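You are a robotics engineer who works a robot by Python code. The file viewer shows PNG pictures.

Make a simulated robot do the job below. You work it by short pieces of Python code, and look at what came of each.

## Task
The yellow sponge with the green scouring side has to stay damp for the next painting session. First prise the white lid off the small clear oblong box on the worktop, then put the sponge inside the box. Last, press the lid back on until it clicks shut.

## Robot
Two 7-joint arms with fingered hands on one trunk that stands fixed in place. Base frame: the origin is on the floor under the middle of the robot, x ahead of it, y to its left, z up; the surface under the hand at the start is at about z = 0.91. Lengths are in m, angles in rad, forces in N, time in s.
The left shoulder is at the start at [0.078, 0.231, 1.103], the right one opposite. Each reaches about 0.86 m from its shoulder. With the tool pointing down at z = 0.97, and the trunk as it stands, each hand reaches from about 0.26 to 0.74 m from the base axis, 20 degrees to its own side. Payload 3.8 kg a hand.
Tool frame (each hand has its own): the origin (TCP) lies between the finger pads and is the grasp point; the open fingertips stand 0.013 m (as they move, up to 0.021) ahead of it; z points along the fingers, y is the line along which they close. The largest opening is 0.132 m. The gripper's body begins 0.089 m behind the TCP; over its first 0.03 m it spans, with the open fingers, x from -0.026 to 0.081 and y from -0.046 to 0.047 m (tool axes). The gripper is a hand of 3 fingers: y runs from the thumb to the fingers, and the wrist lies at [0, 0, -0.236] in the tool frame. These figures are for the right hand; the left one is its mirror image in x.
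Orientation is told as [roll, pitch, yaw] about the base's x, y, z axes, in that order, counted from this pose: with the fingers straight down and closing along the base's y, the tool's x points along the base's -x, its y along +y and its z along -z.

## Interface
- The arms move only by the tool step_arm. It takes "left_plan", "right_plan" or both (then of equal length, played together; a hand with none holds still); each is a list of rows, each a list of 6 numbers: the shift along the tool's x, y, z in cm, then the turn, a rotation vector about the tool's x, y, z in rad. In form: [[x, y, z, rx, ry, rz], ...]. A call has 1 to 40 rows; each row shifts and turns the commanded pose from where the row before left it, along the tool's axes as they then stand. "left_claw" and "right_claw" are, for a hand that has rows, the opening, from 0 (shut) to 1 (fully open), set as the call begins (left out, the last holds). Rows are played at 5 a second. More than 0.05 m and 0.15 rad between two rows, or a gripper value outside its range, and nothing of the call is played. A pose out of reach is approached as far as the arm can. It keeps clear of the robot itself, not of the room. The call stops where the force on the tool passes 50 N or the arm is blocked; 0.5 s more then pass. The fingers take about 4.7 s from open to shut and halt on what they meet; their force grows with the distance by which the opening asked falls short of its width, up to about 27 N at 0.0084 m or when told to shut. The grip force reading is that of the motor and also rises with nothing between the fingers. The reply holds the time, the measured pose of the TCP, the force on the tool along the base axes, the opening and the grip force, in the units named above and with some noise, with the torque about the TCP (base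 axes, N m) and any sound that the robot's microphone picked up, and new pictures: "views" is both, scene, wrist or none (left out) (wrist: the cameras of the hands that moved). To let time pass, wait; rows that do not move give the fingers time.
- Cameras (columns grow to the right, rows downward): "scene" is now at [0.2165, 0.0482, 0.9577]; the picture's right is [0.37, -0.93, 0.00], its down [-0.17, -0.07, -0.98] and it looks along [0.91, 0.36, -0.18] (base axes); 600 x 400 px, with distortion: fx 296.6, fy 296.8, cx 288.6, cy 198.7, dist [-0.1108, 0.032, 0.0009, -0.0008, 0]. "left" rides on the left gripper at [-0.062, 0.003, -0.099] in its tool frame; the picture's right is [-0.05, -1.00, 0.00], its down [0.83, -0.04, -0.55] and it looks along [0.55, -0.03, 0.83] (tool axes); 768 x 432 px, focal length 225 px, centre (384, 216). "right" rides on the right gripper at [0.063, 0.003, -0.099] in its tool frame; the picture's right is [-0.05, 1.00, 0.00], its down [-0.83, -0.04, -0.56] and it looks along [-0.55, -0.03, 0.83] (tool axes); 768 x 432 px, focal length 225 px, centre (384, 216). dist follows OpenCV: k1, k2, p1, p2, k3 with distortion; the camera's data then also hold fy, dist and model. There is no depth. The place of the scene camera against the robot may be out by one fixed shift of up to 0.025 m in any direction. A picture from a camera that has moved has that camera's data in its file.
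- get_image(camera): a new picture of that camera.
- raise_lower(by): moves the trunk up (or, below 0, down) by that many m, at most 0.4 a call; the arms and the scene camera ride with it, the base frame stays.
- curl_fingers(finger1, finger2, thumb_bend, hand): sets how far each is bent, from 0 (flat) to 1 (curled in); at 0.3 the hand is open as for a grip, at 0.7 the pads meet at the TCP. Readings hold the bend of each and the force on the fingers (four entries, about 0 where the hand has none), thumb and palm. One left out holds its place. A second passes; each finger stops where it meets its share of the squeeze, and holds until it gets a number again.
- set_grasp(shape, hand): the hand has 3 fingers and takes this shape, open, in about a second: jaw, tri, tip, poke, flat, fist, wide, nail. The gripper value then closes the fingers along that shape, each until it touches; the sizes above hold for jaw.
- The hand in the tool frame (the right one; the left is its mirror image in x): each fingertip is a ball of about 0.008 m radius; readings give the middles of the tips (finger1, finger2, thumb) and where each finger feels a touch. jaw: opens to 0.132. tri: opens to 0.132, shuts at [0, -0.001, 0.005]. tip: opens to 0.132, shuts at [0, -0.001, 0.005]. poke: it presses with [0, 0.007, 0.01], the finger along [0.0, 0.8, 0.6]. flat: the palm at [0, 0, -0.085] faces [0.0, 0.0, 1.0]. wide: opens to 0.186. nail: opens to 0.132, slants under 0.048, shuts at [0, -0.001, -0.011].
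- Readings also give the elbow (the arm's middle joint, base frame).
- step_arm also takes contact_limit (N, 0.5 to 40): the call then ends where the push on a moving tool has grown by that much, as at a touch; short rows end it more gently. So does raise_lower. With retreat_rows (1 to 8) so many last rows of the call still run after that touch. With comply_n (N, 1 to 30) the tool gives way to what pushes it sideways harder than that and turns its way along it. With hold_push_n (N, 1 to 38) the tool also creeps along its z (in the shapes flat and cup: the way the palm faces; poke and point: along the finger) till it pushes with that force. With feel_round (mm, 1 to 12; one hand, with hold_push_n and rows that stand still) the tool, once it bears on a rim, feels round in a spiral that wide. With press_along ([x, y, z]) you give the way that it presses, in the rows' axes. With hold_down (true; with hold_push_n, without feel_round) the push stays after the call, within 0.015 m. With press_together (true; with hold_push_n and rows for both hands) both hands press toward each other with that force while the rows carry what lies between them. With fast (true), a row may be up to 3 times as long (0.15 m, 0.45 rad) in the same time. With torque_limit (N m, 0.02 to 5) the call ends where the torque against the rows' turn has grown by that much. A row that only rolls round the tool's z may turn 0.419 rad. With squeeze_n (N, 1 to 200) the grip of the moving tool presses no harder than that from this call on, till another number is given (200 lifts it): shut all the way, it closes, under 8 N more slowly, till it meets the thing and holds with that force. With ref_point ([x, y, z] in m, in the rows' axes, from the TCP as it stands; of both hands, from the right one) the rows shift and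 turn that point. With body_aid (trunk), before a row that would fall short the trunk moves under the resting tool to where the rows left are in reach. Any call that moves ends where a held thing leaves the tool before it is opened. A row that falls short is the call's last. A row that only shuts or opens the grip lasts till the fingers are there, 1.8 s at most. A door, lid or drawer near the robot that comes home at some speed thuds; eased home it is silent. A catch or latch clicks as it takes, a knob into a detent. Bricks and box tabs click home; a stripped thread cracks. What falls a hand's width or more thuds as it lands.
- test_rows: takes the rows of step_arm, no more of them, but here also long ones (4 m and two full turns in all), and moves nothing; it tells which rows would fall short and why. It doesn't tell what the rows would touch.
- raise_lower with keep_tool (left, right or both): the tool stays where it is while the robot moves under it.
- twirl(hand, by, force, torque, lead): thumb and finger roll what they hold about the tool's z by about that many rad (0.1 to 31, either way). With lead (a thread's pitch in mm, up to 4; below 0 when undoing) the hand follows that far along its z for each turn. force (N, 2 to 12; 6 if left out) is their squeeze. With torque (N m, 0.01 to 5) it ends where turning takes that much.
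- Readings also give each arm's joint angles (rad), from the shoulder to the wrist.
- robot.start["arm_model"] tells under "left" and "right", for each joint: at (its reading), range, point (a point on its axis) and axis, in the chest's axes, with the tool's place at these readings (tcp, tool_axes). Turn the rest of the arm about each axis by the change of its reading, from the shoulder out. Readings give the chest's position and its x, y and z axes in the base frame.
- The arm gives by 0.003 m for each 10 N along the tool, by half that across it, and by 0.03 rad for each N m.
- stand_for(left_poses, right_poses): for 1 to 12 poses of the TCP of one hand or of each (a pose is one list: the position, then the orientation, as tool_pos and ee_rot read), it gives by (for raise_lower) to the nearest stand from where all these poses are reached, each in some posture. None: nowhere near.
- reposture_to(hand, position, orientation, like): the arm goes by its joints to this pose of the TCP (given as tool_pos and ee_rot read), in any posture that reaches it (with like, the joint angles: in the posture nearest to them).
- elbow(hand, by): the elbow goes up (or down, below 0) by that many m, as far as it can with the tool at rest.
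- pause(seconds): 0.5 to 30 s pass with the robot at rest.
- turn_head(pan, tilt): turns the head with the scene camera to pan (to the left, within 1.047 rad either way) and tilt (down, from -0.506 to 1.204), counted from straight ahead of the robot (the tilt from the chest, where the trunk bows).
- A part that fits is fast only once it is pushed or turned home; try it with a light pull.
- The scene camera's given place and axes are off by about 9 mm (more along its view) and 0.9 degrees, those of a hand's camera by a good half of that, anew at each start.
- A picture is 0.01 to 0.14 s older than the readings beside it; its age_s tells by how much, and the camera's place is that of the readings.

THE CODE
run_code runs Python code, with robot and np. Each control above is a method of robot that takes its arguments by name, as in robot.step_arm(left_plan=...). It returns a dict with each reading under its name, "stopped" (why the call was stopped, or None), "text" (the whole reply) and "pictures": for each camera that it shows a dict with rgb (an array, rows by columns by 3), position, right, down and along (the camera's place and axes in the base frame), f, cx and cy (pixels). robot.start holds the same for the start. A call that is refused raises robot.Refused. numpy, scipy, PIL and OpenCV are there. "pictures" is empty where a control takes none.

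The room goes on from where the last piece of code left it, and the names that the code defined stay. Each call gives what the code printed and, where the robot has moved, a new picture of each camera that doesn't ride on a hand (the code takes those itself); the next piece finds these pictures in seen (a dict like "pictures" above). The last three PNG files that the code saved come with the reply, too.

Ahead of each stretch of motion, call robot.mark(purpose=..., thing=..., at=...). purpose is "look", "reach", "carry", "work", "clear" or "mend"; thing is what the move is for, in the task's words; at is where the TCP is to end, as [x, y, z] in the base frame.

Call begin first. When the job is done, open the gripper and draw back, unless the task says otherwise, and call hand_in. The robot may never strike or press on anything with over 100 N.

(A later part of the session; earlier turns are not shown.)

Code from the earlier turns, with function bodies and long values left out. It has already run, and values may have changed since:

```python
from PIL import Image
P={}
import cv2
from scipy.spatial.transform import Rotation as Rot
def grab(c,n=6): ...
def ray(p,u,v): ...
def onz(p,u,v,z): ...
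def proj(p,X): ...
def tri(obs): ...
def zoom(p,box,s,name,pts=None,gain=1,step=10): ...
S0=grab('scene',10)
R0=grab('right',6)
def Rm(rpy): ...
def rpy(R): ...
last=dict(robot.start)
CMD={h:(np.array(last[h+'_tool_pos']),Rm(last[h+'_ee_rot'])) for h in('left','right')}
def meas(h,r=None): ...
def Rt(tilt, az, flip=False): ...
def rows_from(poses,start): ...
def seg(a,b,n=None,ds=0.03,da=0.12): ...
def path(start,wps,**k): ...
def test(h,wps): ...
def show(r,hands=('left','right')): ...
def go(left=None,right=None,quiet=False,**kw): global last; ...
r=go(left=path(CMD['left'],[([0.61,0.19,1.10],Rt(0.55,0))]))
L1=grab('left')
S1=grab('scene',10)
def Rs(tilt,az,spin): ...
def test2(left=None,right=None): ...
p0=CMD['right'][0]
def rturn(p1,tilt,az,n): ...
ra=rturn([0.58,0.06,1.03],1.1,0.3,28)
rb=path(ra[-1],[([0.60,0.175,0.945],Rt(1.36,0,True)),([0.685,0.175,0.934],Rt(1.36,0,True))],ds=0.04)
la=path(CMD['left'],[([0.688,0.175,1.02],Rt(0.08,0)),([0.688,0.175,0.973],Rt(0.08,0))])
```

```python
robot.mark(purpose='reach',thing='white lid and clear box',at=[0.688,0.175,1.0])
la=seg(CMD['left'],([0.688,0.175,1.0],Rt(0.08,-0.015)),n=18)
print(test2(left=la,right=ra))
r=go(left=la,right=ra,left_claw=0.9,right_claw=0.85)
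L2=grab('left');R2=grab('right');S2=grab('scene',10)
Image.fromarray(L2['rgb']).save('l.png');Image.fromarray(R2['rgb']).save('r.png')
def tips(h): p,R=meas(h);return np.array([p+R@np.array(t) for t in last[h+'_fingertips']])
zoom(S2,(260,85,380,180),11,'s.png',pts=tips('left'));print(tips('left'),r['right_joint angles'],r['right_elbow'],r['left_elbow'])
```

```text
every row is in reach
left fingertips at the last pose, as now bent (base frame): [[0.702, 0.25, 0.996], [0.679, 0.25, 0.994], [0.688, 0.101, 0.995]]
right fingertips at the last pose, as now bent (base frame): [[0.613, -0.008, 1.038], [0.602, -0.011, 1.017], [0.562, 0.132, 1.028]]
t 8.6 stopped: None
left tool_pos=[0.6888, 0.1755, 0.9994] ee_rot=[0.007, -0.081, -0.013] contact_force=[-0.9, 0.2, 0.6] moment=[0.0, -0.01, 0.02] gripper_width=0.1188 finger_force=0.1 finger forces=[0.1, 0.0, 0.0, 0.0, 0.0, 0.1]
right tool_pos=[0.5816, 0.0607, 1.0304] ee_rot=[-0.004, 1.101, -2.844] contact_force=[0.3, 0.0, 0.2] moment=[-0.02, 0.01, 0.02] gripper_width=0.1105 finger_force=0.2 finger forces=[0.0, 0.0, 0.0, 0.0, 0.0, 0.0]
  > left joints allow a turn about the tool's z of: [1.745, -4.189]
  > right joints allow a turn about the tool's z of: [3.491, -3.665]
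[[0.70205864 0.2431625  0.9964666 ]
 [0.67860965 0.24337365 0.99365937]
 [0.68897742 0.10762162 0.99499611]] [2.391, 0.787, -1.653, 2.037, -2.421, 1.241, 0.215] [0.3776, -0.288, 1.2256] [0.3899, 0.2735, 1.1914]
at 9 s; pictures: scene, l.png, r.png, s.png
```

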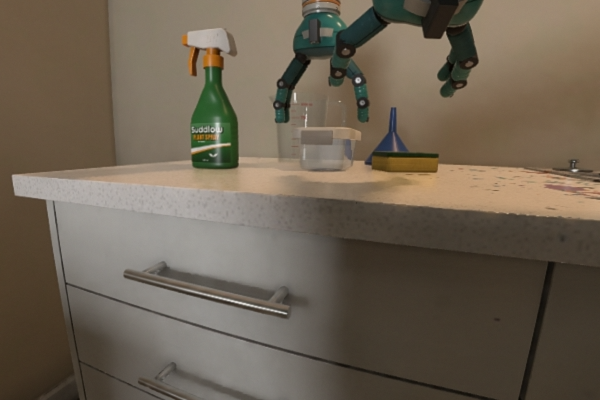

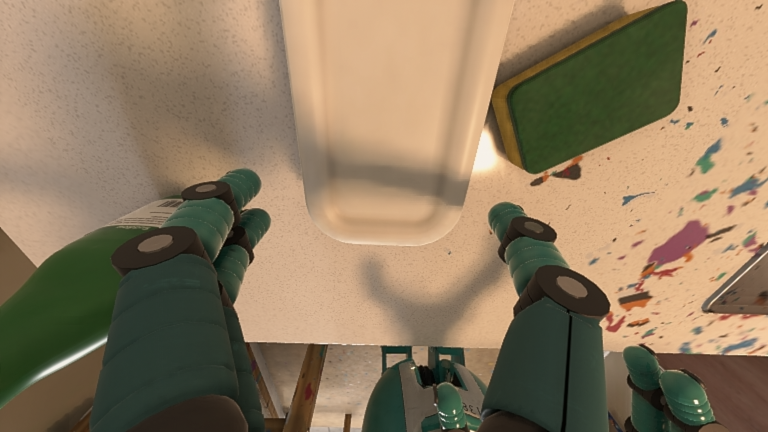

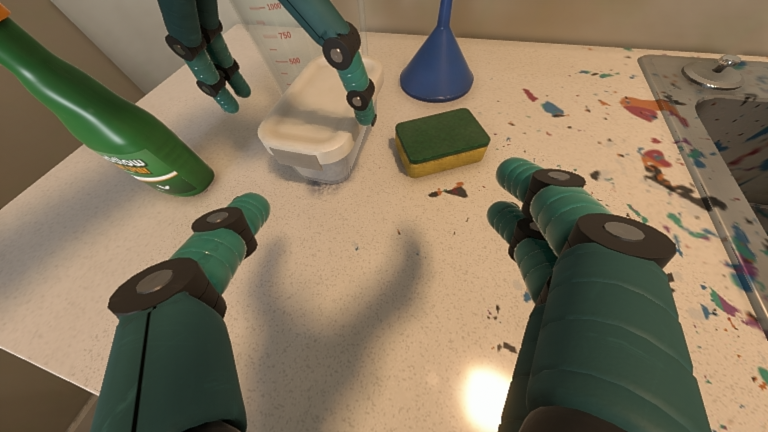

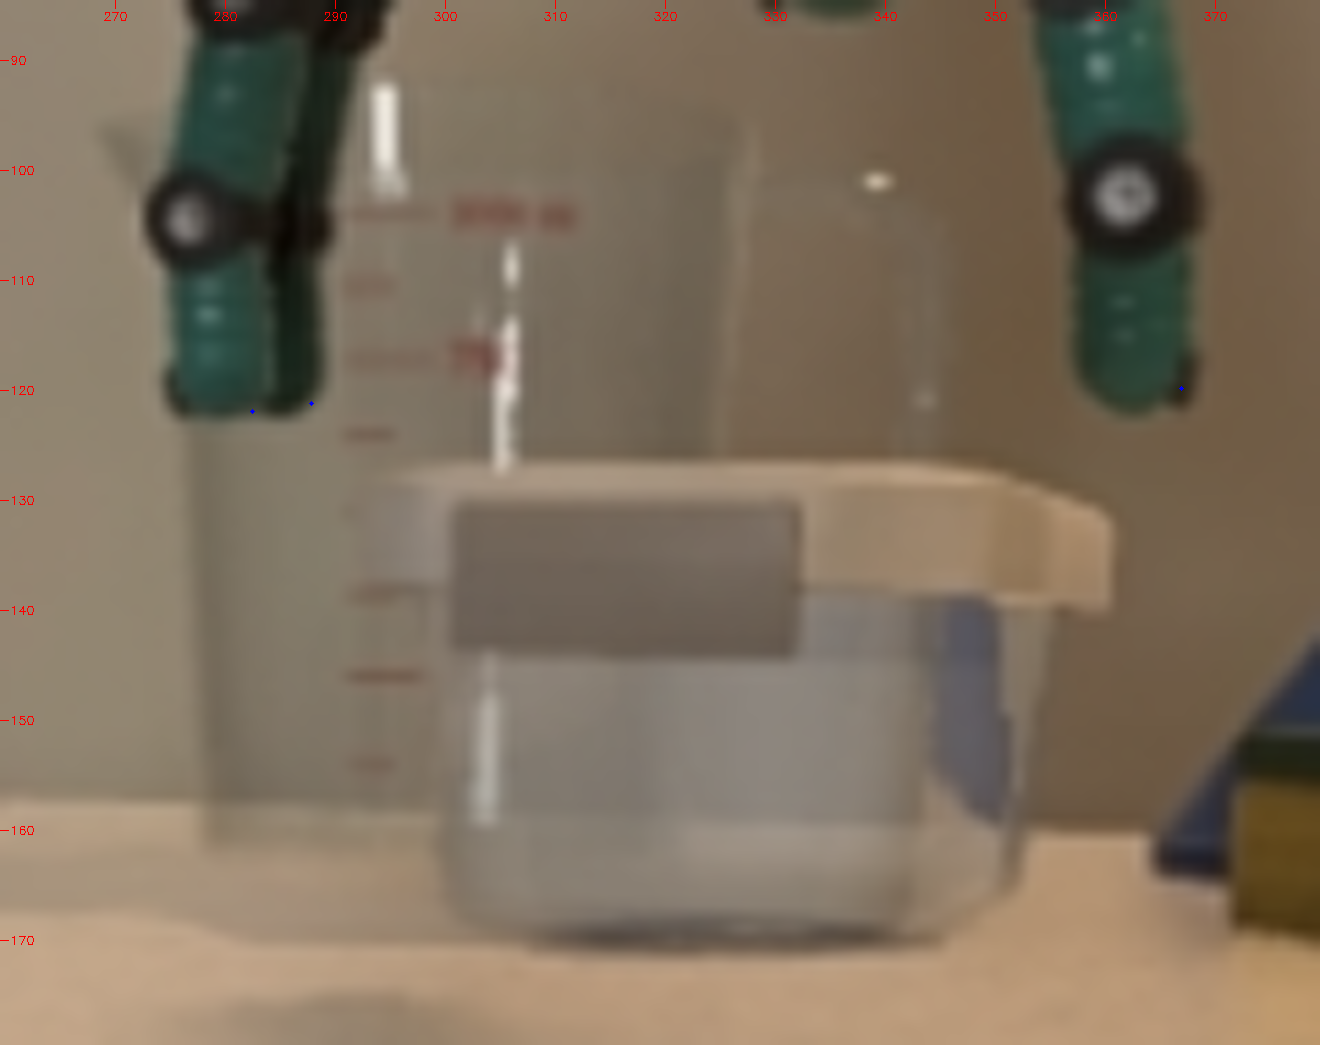

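```python
def ortho(p,z,xr,yr,res=0.0005):
    xs=np.arange(xr[1],xr[0],-res);ys=np.arange(yr[1],yr[0],-res)
    X,Y=np.meshgrid(xs,ys,indexing='ij')
    pts=np.stack([X.ravel(),Y.ravel(),np.full(X.size,z)],1)
    uv=proj(p,pts).reshape(*X.shape,2).astype(np.float32)
    uv[((pts-p['position'])@p['along']).reshape(X.shape)<0]=-9
    return cv2.remap(p['rgb'],uv[...,0],uv[...,1],cv2.INTER_CUBIC)
def grid(a,xr,yr,res=0.0005,st=0.02):
    a=a.copy()
    for x in np.arange(np.ceil(xr[0]/st)*st,xr[1],st):
        v=int(round((xr[1]-x)/res));cv2.putText(a,'%.2f'%x,(2,v+4),0,0.4,(255,0,0),1)
        for y in np.arange(np.ceil(yr[0]/st)*st,yr[1],st):
            u=int(round((yr[1]-y)/res));cv2.circle(a,(u,v),1,(0,0,255),-1)
    for y in np.arange(np.ceil(yr[0]/st)*st,yr[1],st):
        u=int(round((yr[1]-y)/res));cv2.putText(a,'%.2f'%y,(u-14,12),0,0.4,(255,0,0),1)
    return a
def match(pa,pb,xr=(0.42,1.0),yr=(-0.22,0.45),res=0.001,z=0.91,th=0.7):
    A=cv2.cvtColor(ortho(pa,z,xr,yr,res),cv2.COLOR_RGB2GRAY).astype(np.float32);B=cv2.cvtColor(ortho(pb,z,xr,yr,res),cv2.COLOR_RGB2GRAY).astype(np.float32)
    f=lambda I:cv2.GaussianBlur(I,(0,0),1.0)-cv2.GaussianBlur(I,(0,0),4)
    Af,Bf=f(A),f(B);out=[];w=14;s=14
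    for i in range(w+s,A.shape[0]-w-s,16):
        for j in range(w+s,A.shape[1]-w-s,16):
            x,y=xr[1]-i*res,yr[1]-j*res
            if (x>0.63 and 0.09<y) or (x>0.68 and y>-0.05) or (x>0.57 and y>0.27): continue
            if A[i-w:i+w+1,j-w:j+w+1].min()<2 or np.median(A[i-w:i+w+1,j-w:j+w+1])<110 or A[i-w:i+w+1,j-w:j+w+1].max()>245: continue
            T=Af[i-w:i+w+1,j-w:j+w+1]
            gy,gx=np.gradient(T);ev=np.linalg.eigvalsh([[ (gx*gx).sum(),(gx*gy).sum()],[(gx*gy).sum(),(gy*gy).sum()]])
            if ev[0]<0.25*ev[1]: continue
            c=cv2.matchTemplate(Bf[i-w-s:i+w+s+1,j-w-s:j+w+s+1],T,cv2.TM_CCOEFF_NORMED)
            a,b=np.unravel_index(c.argmax(),c.shape)
            if c.max()<th or a in(0,2*s) or b in(0,2*s): continue
            da=.5*(c[a-1,b]-c[a+1,b])/(c[a-1,b]-2*c[a,b]+c[a+1,b]);db=.5*(c[a,b-1]-c[a,b+1])/(c[a,b-1]-2*c[a,b]+c[a,b+1])
            out.append([*proj(pa,[x,y,z])[0],*proj(pb,[x-(a+da-s)*res,y-(b+db-s)*res,z])[0]])
    return np.array(out)
V={'L1':L1,'L2':L2,'R0':R0,'R2':R2,'L0':P['left']}
M={}
import itertools
for a,b in itertools.combinations(V,2):
    m=match(V[a],V[b]);M[a,b]=m
    if len(m):
        d=np.array([onz(V[b],*q[2:],.91)-onz(V[a],*q[:2],.91) for q in m]);print(a,b,len(m),np.median(d,0).round(4),d.std(0).round(4))
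zoom(L2,(190,130,570,280),4,'l.png',pts=tips('left'),step=20)
zoom(R2,(190,30,570,280),4,'r.png',pts=np.vstack([tips('left'),tips('right')]),step=20)
TL2,TR2=tips('left'),tips('right')
print(proj(L2,TL2),proj(R2,TL2),proj(R2,TR2),proj(L2,TR2))
```

```text
L1 L2 206 [-0.0021 -0.002   0.    ] [0.0016 0.0023 0.    ]
L1 R0 299 [ 0.0035 -0.0026  0.    ] [0.0048 0.0029 0.    ]
L1 R2 82 [ 0.0017 -0.0028  0.    ] [0.004  0.0027 0.    ]
L1 L0 35 [ 0.002  -0.0033  0.    ] [0.0009 0.0007 0.    ]
L2 R0 149 [ 0.004  -0.0011  0.    ] [0.0022 0.0014 0.    ]
L2 R2 61 [ 0.0031 -0.0021  0.    ] [0.0009 0.0007 0.    ]
L2 L0 26 [ 0.0048 -0.0013  0.    ] [0.0016 0.002  0.    ]
R0 R2 183 [ 0.0053 -0.0058  0.    ] [0.003  0.0035 0.    ]
R0 L0 53 [0.0022 0.002  0.    ] [0.003  0.0027 0.    ]
R2 L0 4 [ 0.0052 -0.0021  0.    ] [0.0001 0.0001 0.    ]
[[251.33656359 177.32646233]
 [263.74612732 215.58542273]
 [509.89282665 209.53528336]] [[247.22879093  91.35718186]
 [235.68036299 107.95861571]
 [367.91400176 119.39951709]] [[510.61123222 175.47864741]
 [499.77515782 216.78443813]
 [263.08560632 210.67058777]] [[691.99136372 380.64191812]
 [646.34943738 351.55087974]
 [453.48750528 391.99747866]]
at 9 s; pictures: l.png, r.png
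```

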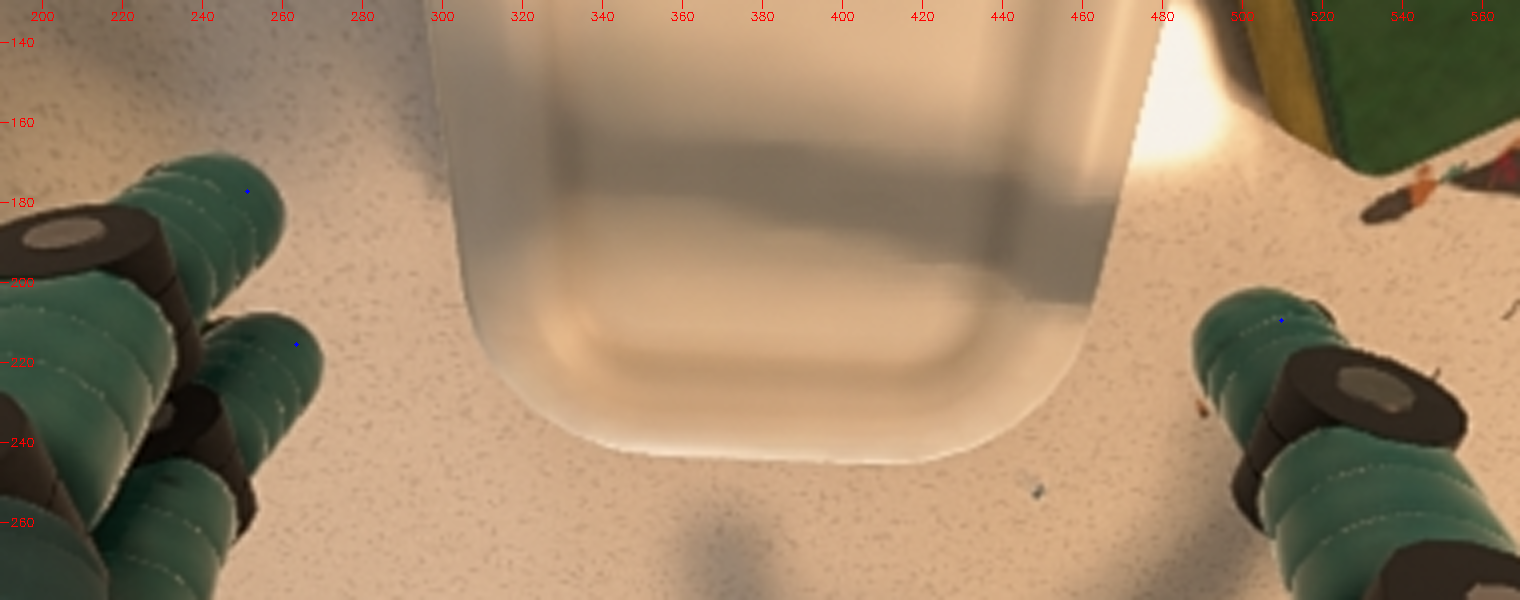

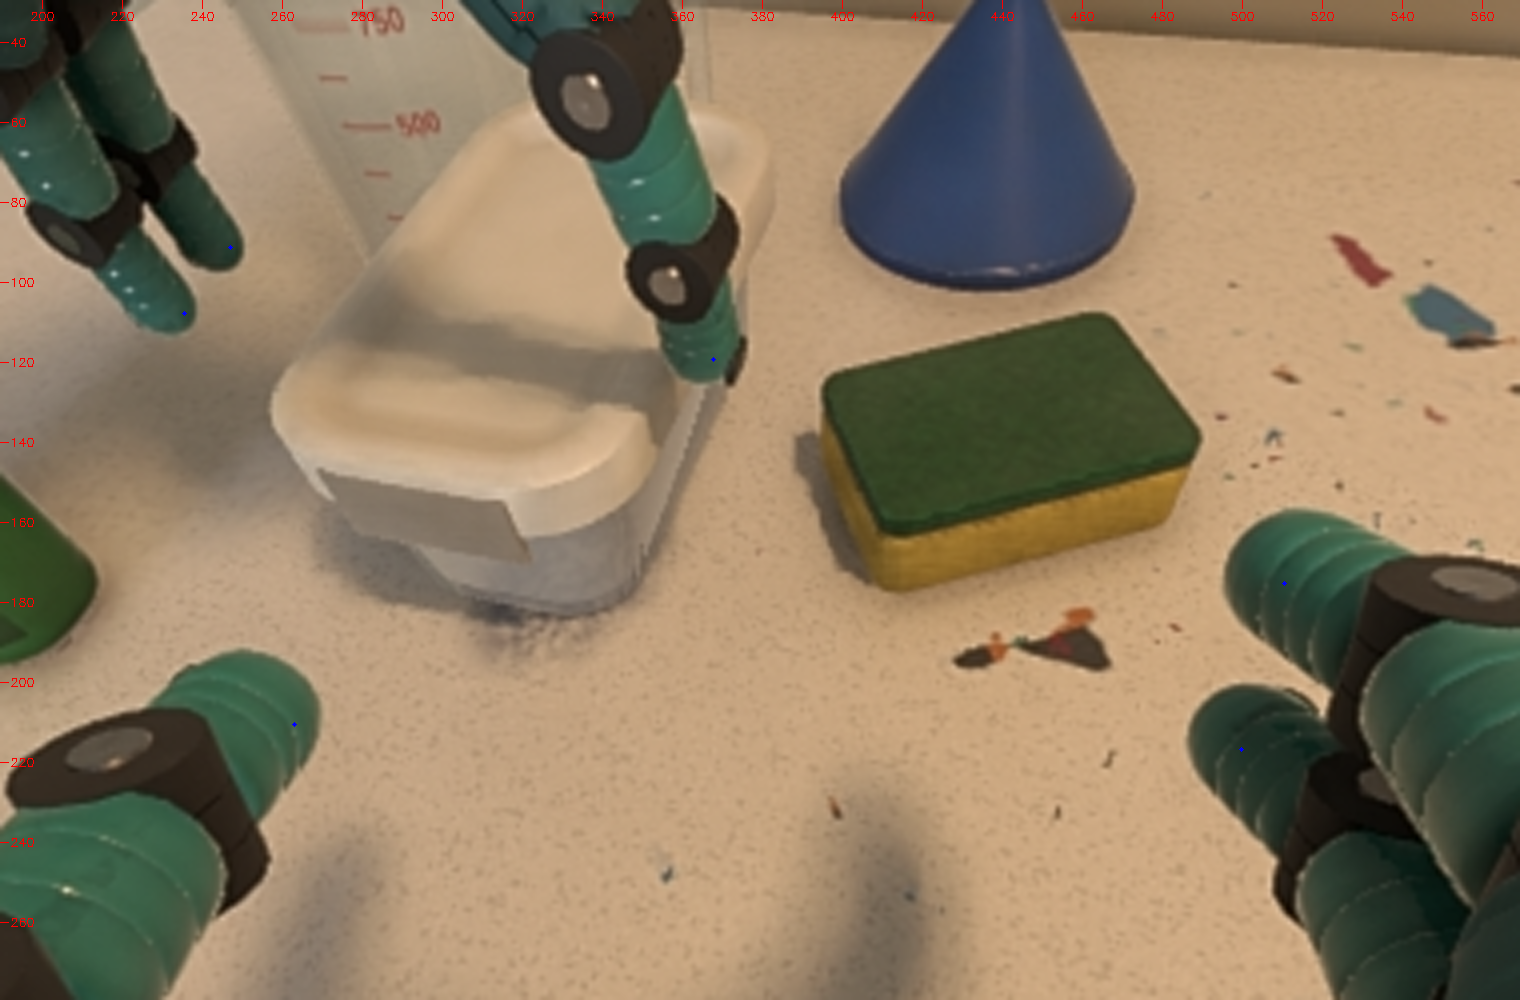

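```python
from scipy.optimize import least_squares
def adj(p,q):
    C=np.stack([p['right'],p['down'],p['along']],1);p=dict(p)
    p['position']=p['position']+C@q[:3];C=C@Rot.from_rotvec(q[3:6]).as_matrix()
    p['right'],p['down'],p['along']=C.T;return p
def onzv(p,uv,z):
    d=p['along']+np.outer((uv[:,0]-p['cx'])/p['f'],p['right'])+np.outer((uv[:,1]-p['cy'])/p['f'],p['down'])
    return p['position']+d*((z-p['position'][2])/d[:,2])[:,None]
names=list(V)
def res(x,parts=False):
    W={n:adj(adj(V[n],x[:6] if n[0]=='L' else x[6:12]),x[13+6*i:19+6*i]) for i,n in enumerate(names)}
    o=[]
    for (a,b),m in M.items():
        if len(m): o.append(((proj(W[b],onzv(W[a],m[:,:2],x[12]))-m[:,2:])/1.0).ravel())
    o=np.concatenate(o);o=o/np.sqrt(1+np.abs(o)**1.5)
    t=np.concatenate([(proj(W['L2'],TL2)-[[244,184.5],[256.5,221],[505.5,218]])/[[1.5],[1.5],[4]],(proj(W['R2'],TL2)-[[243.5,91],[231.5,106],[365,116.5]])/1.5,(proj(W['R2'],TR2)-[[514,174],[502,215],[250.5,209.5]])/[[1.5],[1.5],[4]]]).ravel()
    pr=np.concatenate([x[:12]/np.tile([.004]*3+[.008]*3,2),x[13:]/np.tile([.0003]*3+[.001]*3,len(names))])
    return (o,t,pr) if parts else np.concatenate([o,t,pr])
x0=np.zeros(13+6*len(names));x0[12]=.91
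sol=least_squares(res,x0,x_scale=0.003).x
print(sol[:13].round(4));o,t,pr=res(sol,True);print(np.median(abs(o)),t.round(1),pr.round(1))
QL,QR=sol[:6],sol[6:12]
cl=lambda p:adj(p,QL);cr=lambda p:adj(p,QR)
print('tabTL',tri([(cr(R2),269,146.5),(cl(L1),372.5,171.7)]))
print('tabTR',tri([(cr(R2),315,155),(cl(L1),418.5,174)]))
print('tabBR',tri([(cr(R2),321.5,169.5),(cl(L1),418,177)]))
xr,yr=(0.62,0.85),(-0.03,0.25)
Image.fromarray(np.hstack([grid(ortho(cl(L1),0.974,xr,yr),xr,yr),grid(ortho(cl(L2),0.974,xr,yr),xr,yr),grid(ortho(cr(R2),0.974,xr,yr),xr,yr)])).save('o.png')
Image.fromarray(np.hstack([grid(ortho(cl(L1),0.941,xr,yr),xr,yr),grid(ortho(cl(L2),0.941,xr,yr),xr,yr),grid(ortho(cr(R2),0.941,xr,yr),xr,yr)])).save('o2.png')
print(onz(cr(R2),322,183,.912),onz(cr(R2),347,177,.914))
```

```text
[ 2.300e-03 -2.400e-03  7.000e-04 -1.000e-04  8.400e-03 -5.700e-03
  3.700e-03  1.500e-03  7.100e-03  2.600e-03 -8.800e-03  6.600e-03
  9.106e-01]
0.07879185398646205 [-0.7 -1.5 -0.3 -0.4 -0.4 -0.6 -1.1 -1.2 -1.   0.  -0.1 -0.4 -0.3 -2.7
  0.2 -0.3  0.3  0. ] [ 0.6 -0.6  0.2 -0.   1.1 -0.7  0.9  0.4  1.8  0.3 -1.1  0.8 -0.1 -0.4
 -0.   0.3  0.4 -2.   0.8 -1.4  0.4  1.3 -0.4  1.   0.7  1.   1.2 -1.2
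 -0.1  0.2 -0.6 -1.  -1.1  1.2 -0.  -0.1 -0.6  1.8 -0.3 -1.6  0.2  0.9]
tabTL (array([0.65388755, 0.1968348 , 0.97295321]), [array([-0.2,  0.1]), array([ 0.1, -0.2])])
tabTR (array([0.65372901, 0.14736499, 0.97306714]), [array([ 0.1, -0.1]), array([-0.1,  0.1])])
tabBR (array([0.65235371, 0.14515147, 0.95593594]), [array([ 0.7, -0.6]), array([-0.5,  0.6])])
[0.6647566  0.16511279 0.912     ] [0.67878433 0.13780129 0.914     ]
at 9 s; pictures: o.png, o2.png
```

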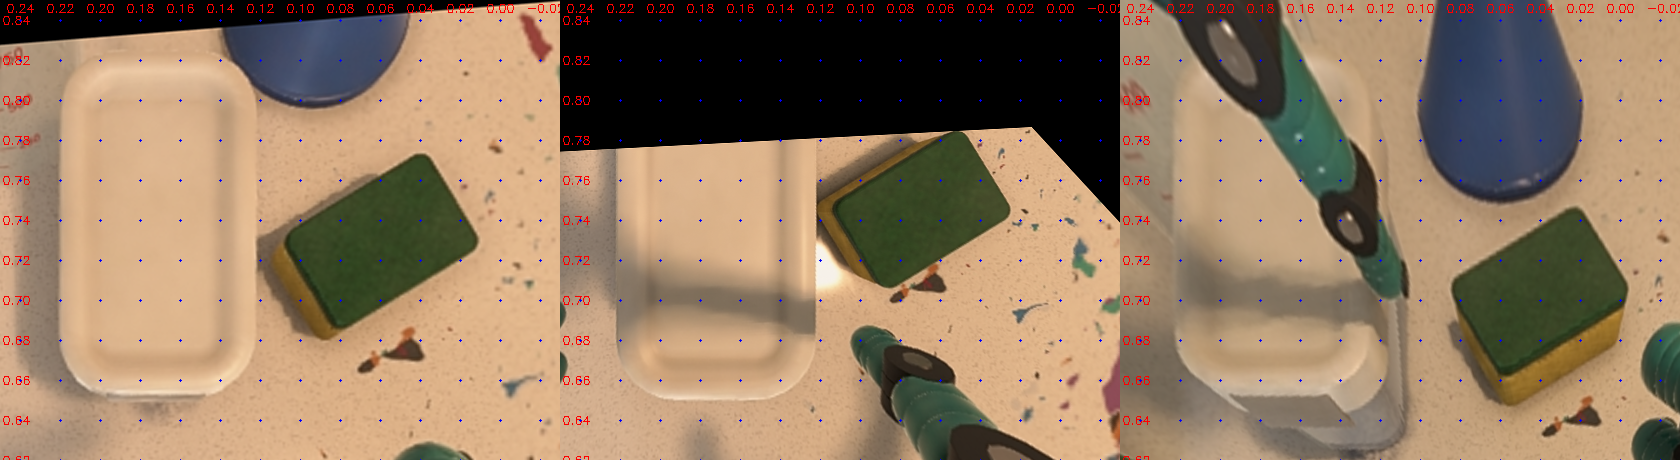

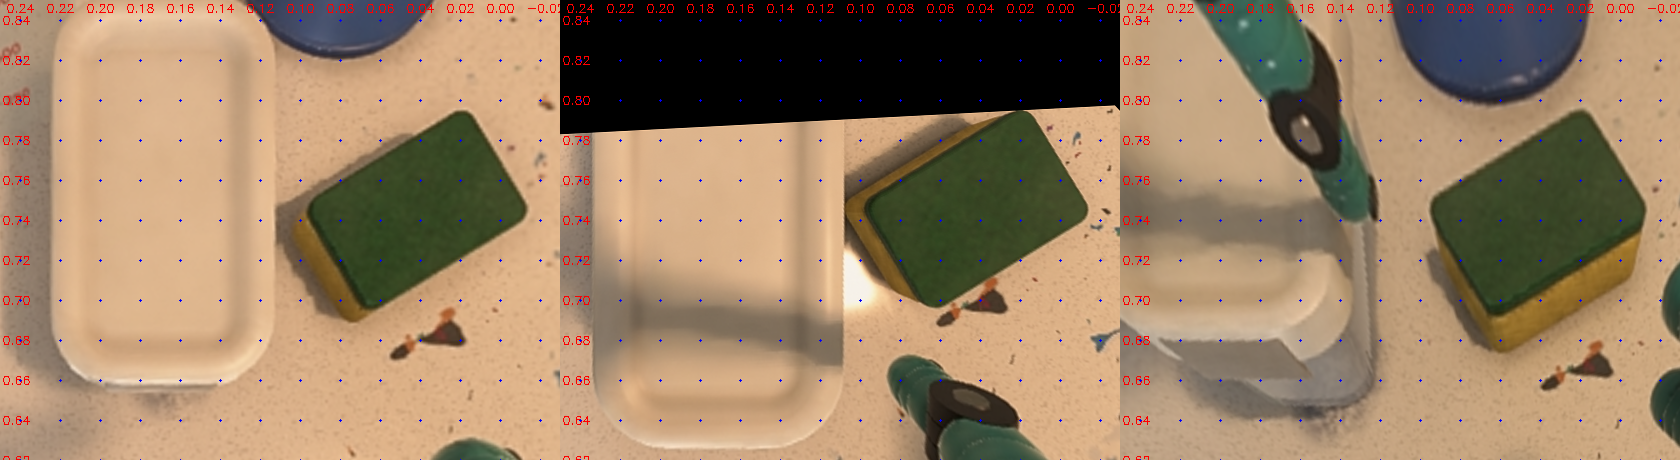

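```python
BY=0.1715
robot.mark(purpose='reach',thing='clear box and white lid',at=[0.689,BY,0.934])
def bez(a,c,b,n):
    s=seg(a,b,n=n);p0=a[0];c=np.array(c,float);p1=np.array(b[0],float)
    return [((1-t)**2*p0+2*t*(1-t)*c+t*t*p1,s[i][1]) for i,t in enumerate(np.arange(1,n+1)/n)]
CMD['left']=meas('left');CMD['right']=meas('right')
RH=Rt(1.38,0,True)
rr=bez(CMD['right'],[0.57,BY,0.95],([0.64,BY,0.939],RH),11)
ll=seg(CMD['left'],([0.690,BY,0.9735],Rt(0.07,0)),n=5)
print(test2(left=ll,right=rr))
r=go(left=ll,right=rr,right_claw=0.79)
L3=grab('left');R3=grab('right')
Image.fromarray(L3['rgb']).save('l.png');Image.fromarray(R3['rgb']).save('r.png')
```

```text
every row is in reach
left fingertips at the last pose, as now bent (base frame): [[0.703, 0.24, 0.969], [0.679, 0.24, 0.968], [0.69, 0.104, 0.97]]
right fingertips at the last pose, as now bent (base frame): [[0.646, 0.106, 0.949], [0.642, 0.106, 0.926], [0.643, 0.235, 0.938]]
t 11.3 stopped: None
left tool_pos=[0.6898, 0.1715, 0.9743] ee_rot=[-0.001, -0.065, -0.002] contact_force=[0.0, 0.5, -0.3] moment=[0.01, -0.02, -0.01] gripper_width=0.1188 finger_force=0.1 finger forces=[0.0, 0.0, 0.0, 0.0, 0.1, 0.0]
right tool_pos=[0.6399, 0.1697, 0.9388] ee_rot=[0.014, 1.379, -3.125] contact_force=[0.2, -0.5, 0.1] moment=[0.0, -0.02, 0.01] gripper_width=0.1025 finger_force=0.0 finger forces=[0.0, 0.1, 0.0, 0.0, 0.0, 0.0]
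  > left joints allow a turn about the tool's z of: [1.745, -4.189]
  > right joints allow a turn about the tool's z of: [2.618, -3.84]
at 11 s; pictures: scene, l.png, r.png
```

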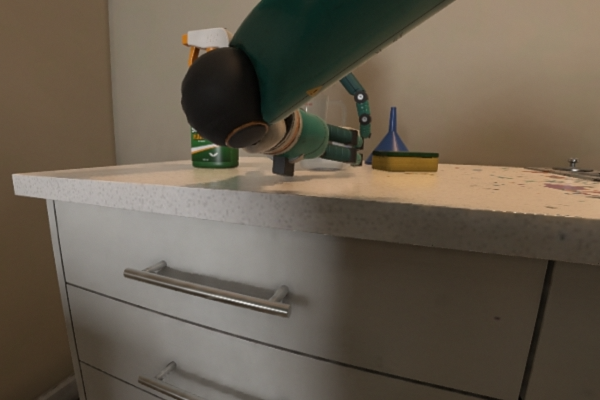

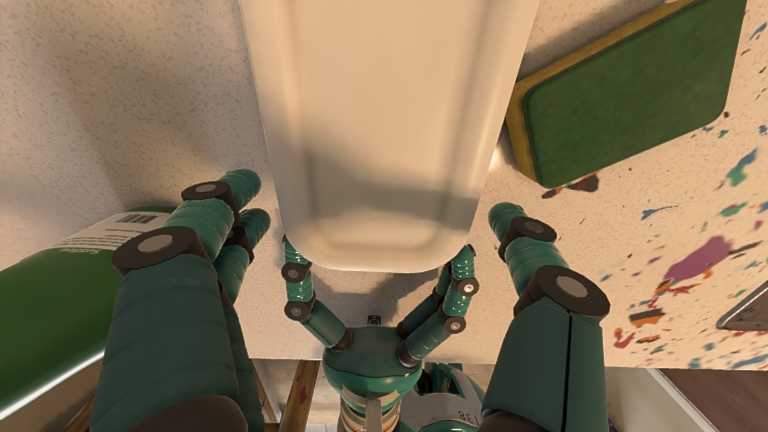

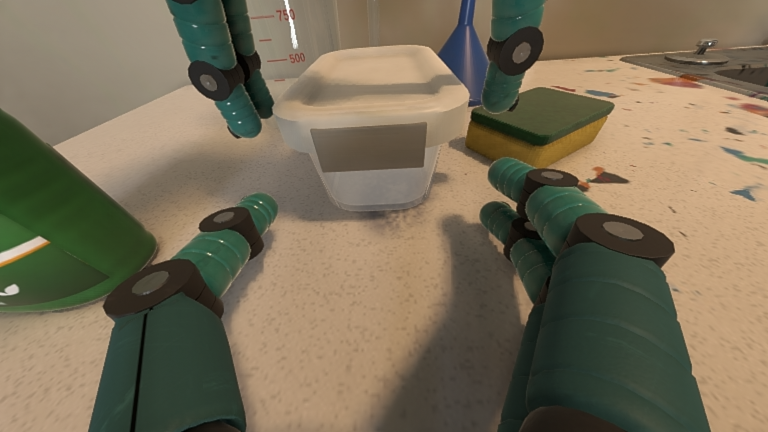

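```python
CMD['left']=meas('left');CMD['right']=meas('right')
RH=Rt(1.365,0,True)
r=go(left=seg(CMD['left'],([0.690,BY,0.9725],Rt(0.065,0)),n=5),right=seg(CMD['right'],([0.691,BY,0.9345],RH),n=5),contact_limit=6,left_claw=0.82,right_claw=0.72)
L4=grab('left');R4=grab('right');S4=grab('scene')
Image.fromarray(L4['rgb']).save('l.png');Image.fromarray(R4['rgb']).save('r.png');zoom(S4,(260,85,400,190),9,'s.png')
```

```text
t 13.7 stopped: None
left tool_pos=[0.6901, 0.1723, 0.9729] ee_rot=[-0.001, -0.065, -0.002] contact_force=[-0.5, -0.1, 0.2] moment=[-0.03, -0.03, -0.04] gripper_width=0.1081 finger_force=0.1 finger forces=[0.0, 0.1, 0.0, 0.0, 0.0, 0.0]
right tool_pos=[0.6911, 0.1731, 0.9349] ee_rot=[0.011, 1.362, -3.131] contact_force=[0.8, -0.5, 0.3] moment=[-0.01, -0.02, -0.01] gripper_width=0.0941 finger_force=0.0 finger forces=[0.0, 0.0, 0.1, 0.0, 0.0, 0.1]
  > left joints allow a turn about the tool's z of: [1.92, -4.189]
  > right joints allow a turn about the tool's z of: [2.618, -3.665]
at 14 s; pictures: scene, l.png, r.png, s.png
```

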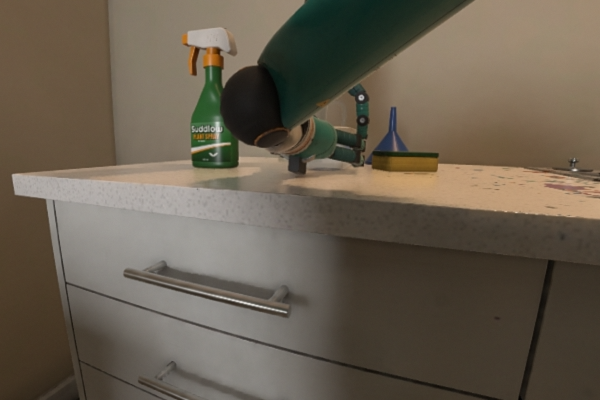

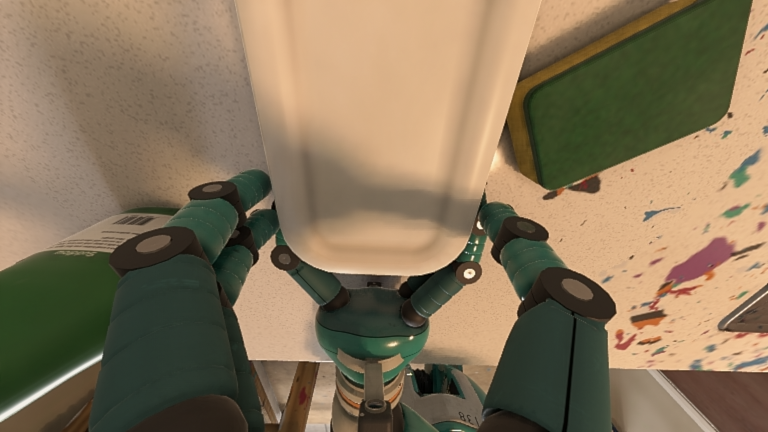

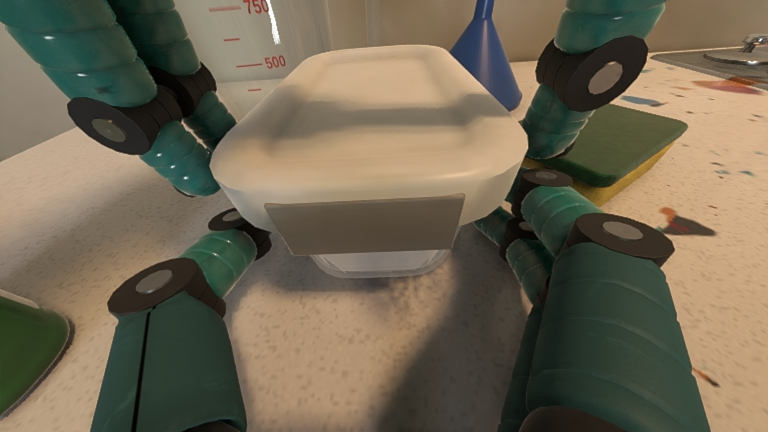

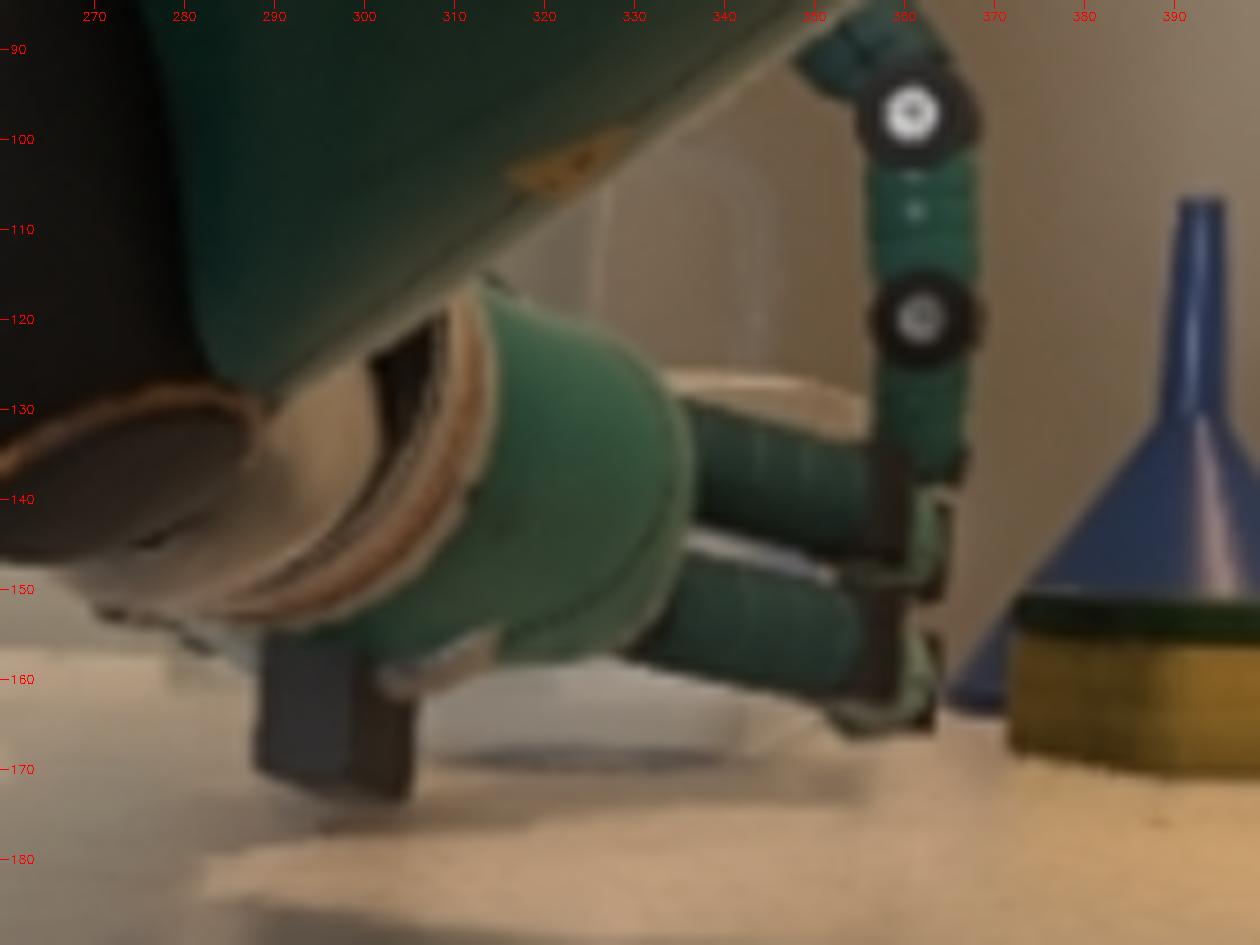

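```python
def shift(h,d,n=1,rot=None):
    p,R=CMD[h]
    return seg((p,R),(p+np.array(d,float),R if rot is None else Rot.from_rotvec(rot).as_matrix()@R),n=n)
def hold(h,n): return [CMD[h]]*n
a=shift('left',[0,-0.0006,0]);b=shift('right',[0,-0.0014,0])
r=go(left=a*6,right=b*6,left_claw=0,right_claw=0)
print(r['text'])
L5=grab('left');R5=grab('right');G5=dict(last)
Image.fromarray(L5['rgb']).save('l.png');Image.fromarray(R5['rgb']).save('r.png')
```

```text
t 15.4 stopped: None
left tool_pos=[0.69, 0.1726, 0.9731] ee_rot=[-0.002, -0.062, -0.002] contact_force=[-1.3, 1.8, 0.3] moment=[-0.02, -0.01, 0.02] gripper_width=0.0883 finger_force=27.0 finger forces=[14.3, 11.5, 0.1, 0.1, 25.7, 0.0]
right tool_pos=[0.691, 0.1701, 0.9331] ee_rot=[0.007, 1.362, -3.135] contact_force=[0.6, -1.6, -0.4] moment=[0.02, -0.03, -0.07] gripper_width=0.0696 finger_force=27.0 finger forces=[12.3, 12.1, 0.1, 0.0, 22.8, 0.0]
  > left_touch: [[-0.0101, 0.049, 0.0053], [0.0075, 0.0482, 0.0064], [-0.0003, -0.0488, 0.0025]]
  > right_touch: [[0.0118, 0.0372, 0.0044], [-0.0111, 0.0361, 0.0054], [0.0, -0.0389, 0.0041]]
  > left joints allow a turn about the tool's z of: [1.92, -4.189]
  > right joints allow a turn about the tool's z of: [2.618, -3.665]
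clock: 15.4
left_tool_pos: [0.69, 0.1726, 0.9731]
left_ee_rot: [-0.002, -0.062, -0.002]
left_contact_force: [-1.3, 1.8, 0.3]
left_mean force: [-0.21, 0.82, 0.25]
left_moment: [-0.02, -0.01, 0.02]
left_gripper_width: 0.0883
left_finger_force: 27.0
left_shape: jaw
left_bend: [0.42, 0.44, 0.44]
left_finger forces: [14.3, 11.5, 0.1, 0.1, 25.7, 0.0]
left_fingertips: [[-0.0122, 0.0539, 0.0053], [0.0118, 0.0507, 0.0055], [0.0002, -0.0553, 0.0045]]
left_touch: [[-0.0101, 0.049, 0.0053], [0.0075, 0.0482, 0.0064], [-0.0003, -0.0488, 0.0025]]
left_joint angles: [2.244, 0.714, -1.627, 0.691, -1.241, 1.588, -1.127]
left_elbow: [0.3961, 0.2736, 1.1772]
right_tool_pos: [0.691, 0.1701, 0.9331]
right_ee_rot: [0.007, 1.362, -3.135]
right_contact_force: [0.6, -1.6, -0.4]
right_mean force: [0.44, -1.07, -0.01]
right_moment: [0.02, -0.03, -0.07]
right_gripper_width: 0.0696
right_finger_force: 27.0
right_shape: jaw
right_bend: [0.49, 0.5, 0.48]
right_finger forces: [12.3, 12.1, 0.1, 0.0, 22.8, 0.0]
right_fingertips: [[0.0116, 0.0428, 0.0048], [-0.0116, 0.0405, 0.0049], [-0.0007, -0.044, 0.0039]]
right_touch: [[0.0118, 0.0372, 0.0044], [-0.0111, 0.0361, 0.0054], [0.0, -0.0389, 0.0041]]
right_joint angles: [2.274, 0.061, -1.967, 1.089, -2.56, 1.251, 0.492]
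right_elbow: [0.3691, -0.0794, 1.1233]
left joints allow a turn about the tool's z of: [1.92, -4.189]
right joints allow a turn about the tool's z of: [2.618, -3.665]
trunk travel left (down, up): [-0.38, 0.102]
chest position: [0.0396, -0.0001, 1.0794]
chest axes: [[0.8968, 0.0, -0.4423], [0.0, 1.0, 0.0], [0.4423, 0.0, 0.8968]]
head pan, tilt: [0.379, 0.185]
at 15 s; pictures: scene, l.png, r.png
```

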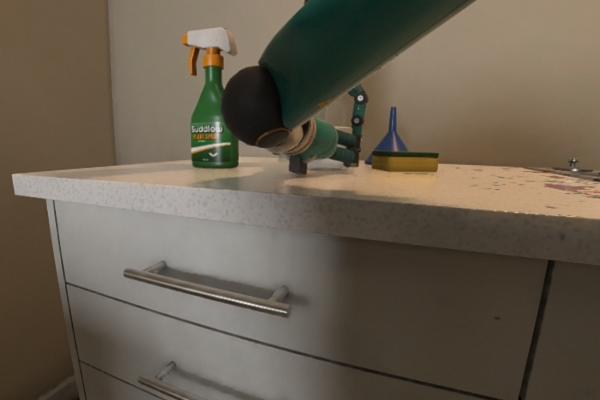

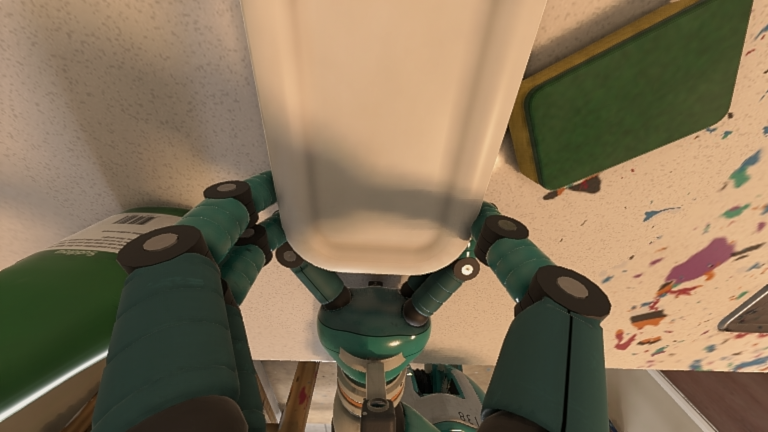

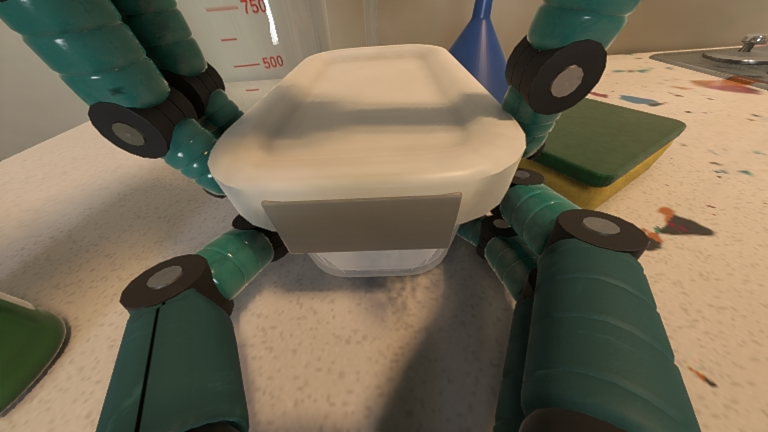

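```python
robot.mark(purpose='work',thing='white lid',at=[0.691,0.1715,0.985])
r=go(left=shift('left',[0.0003,0,0.012],n=7,rot=[0,0.03,0]));show(r,('right',))
L6=grab('left',2);R6=grab('right',2)
Image.fromarray(L6['rgb']).save('l.png');Image.fromarray(R6['rgb']).save('r.png')
```

```text
t 17.1 stopped: None
left tool_pos=[0.6896, 0.1721, 0.9828] ee_rot=[-0.003, -0.033, -0.001] contact_force=[-0.6, 0.8, -0.3] moment=[0.01, 0.03, -0.02] gripper_width=0.088 finger_force=27.0 finger forces=[14.0, 11.0, 0.0, 0.0, 26.4, 0.1]
  > left_touch: [[-0.0111, 0.0479, 0.0051], [0.0084, 0.047, 0.0057], [-0.0004, -0.0485, 0.002]]
  > right_touch: [[0.012, 0.0385, 0.0054], [-0.0114, 0.0355, 0.0052], [-0.0002, -0.0395, 0.0039]]
  > left joints allow a turn about the tool's z of: [1.745, -4.189]
  > heard: pop
t 17.1 stopped: None
right tool_pos=[0.6905, 0.1699, 0.9332] ee_rot=[0.005, 1.361, -3.14] contact_force=[0.1, -0.3, 0.0] moment=[0.0, 0.06, -0.02] gripper_width=0.069 finger_force=26.0 finger forces=[13.7, 13.9, 0.0, 0.1, 27.5, 0.1]
  > left_touch: [[-0.0111, 0.0479, 0.0051], [0.0084, 0.047, 0.0057], [-0.0004, -0.0485, 0.002]]
  > right_touch: [[0.012, 0.0385, 0.0054], [-0.0114, 0.0355, 0.0052], [-0.0002, -0.0395, 0.0039]]
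  > left joints allow a turn about the tool's z of: [1.745, -4.189]
  > heard: pop
at 17 s; pictures: scene, l.png, r.png
```

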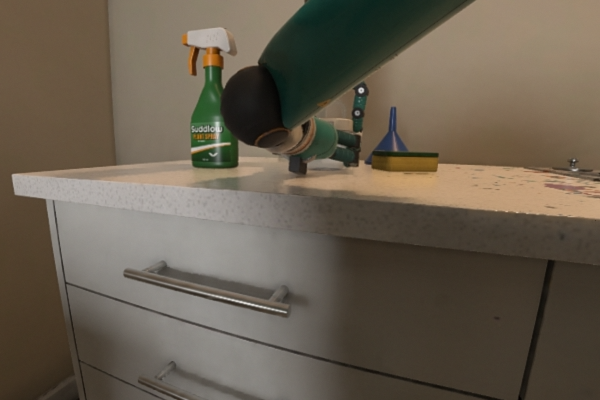

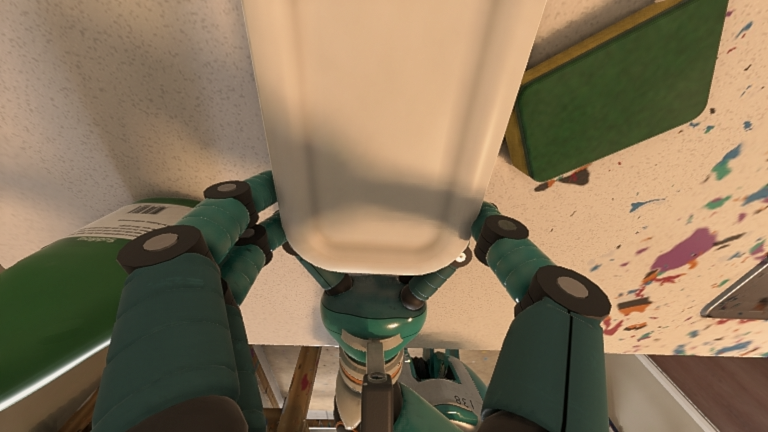

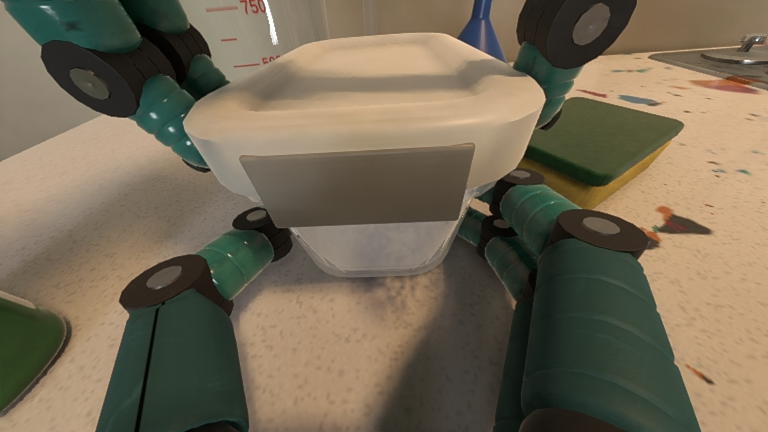

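```python
robot.mark(purpose='carry',thing='white lid',at=[0.536,0.01,0.925])
CMD['left']=meas('left');CMD['right']=meas('right')
RLID=meas('left',G5)[1]
a=seg(CMD['left'],([0.689,0.172,1.012],RLID),n=3)
a+=bez(a[-1],[0.665,0.01,1.025],([0.536,0.01,0.958],RLID),10)
a+=seg(a[-1],([0.536,0.01,0.938],RLID),n=2)
b=hold('right',4)+shift('right',[-0.04,0,0],n=9)
t=test2(left=a,right=b);print(t)
if t.startswith('every'):
    r=go(left=a,right=b)
    L7=grab('left',3);R7=grab('right')
    Image.fromarray(L7['rgb']).save('l.png');Image.fromarray(R7['rgb']).save('r.png')
```

```text
every row is in reach
left fingertips at the last pose, as now bent (base frame): [[0.549, 0.062, 0.934], [0.525, 0.06, 0.932], [0.537, -0.046, 0.934]]
right fingertips at the last pose, as now bent (base frame): [[0.658, 0.127, 0.945], [0.653, 0.13, 0.921], [0.655, 0.216, 0.933]]
t 20.6 stopped: None
left tool_pos=[0.5366, 0.0086, 0.9355] ee_rot=[0.0, -0.066, 0.003] contact_force=[0.3, -1.2, 0.1] moment=[0.0, 0.01, -0.05] gripper_width=0.088 finger_force=26.8 finger forces=[14.0, 11.0, 0.0, 0.0, 26.3, 0.0]
right tool_pos=[0.6507, 0.1706, 0.9334] ee_rot=[0.011, 1.364, -3.135] contact_force=[-0.7, 0.1, -0.2] moment=[-0.03, -0.01, 0.03] gripper_width=0.069 finger_force=26.8 finger forces=[13.5, 13.8, 0.1, 0.0, 27.5, 0.0]
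  > left_touch: [[-0.0113, 0.0477, 0.0051], [0.0081, 0.0465, 0.0064], [-0.0001, -0.0489, 0.0004]]
  > right_touch: [[0.0127, 0.0387, 0.0046], [-0.0109, 0.0357, 0.0056], [-0.0001, -0.039, 0.0041]]
  > left joints allow a turn about the tool's z of: [2.618, -3.84]
  > right joints allow a turn about the tool's z of: [2.618, -3.84]
at 21 s; pictures: scene, l.png, r.png
```

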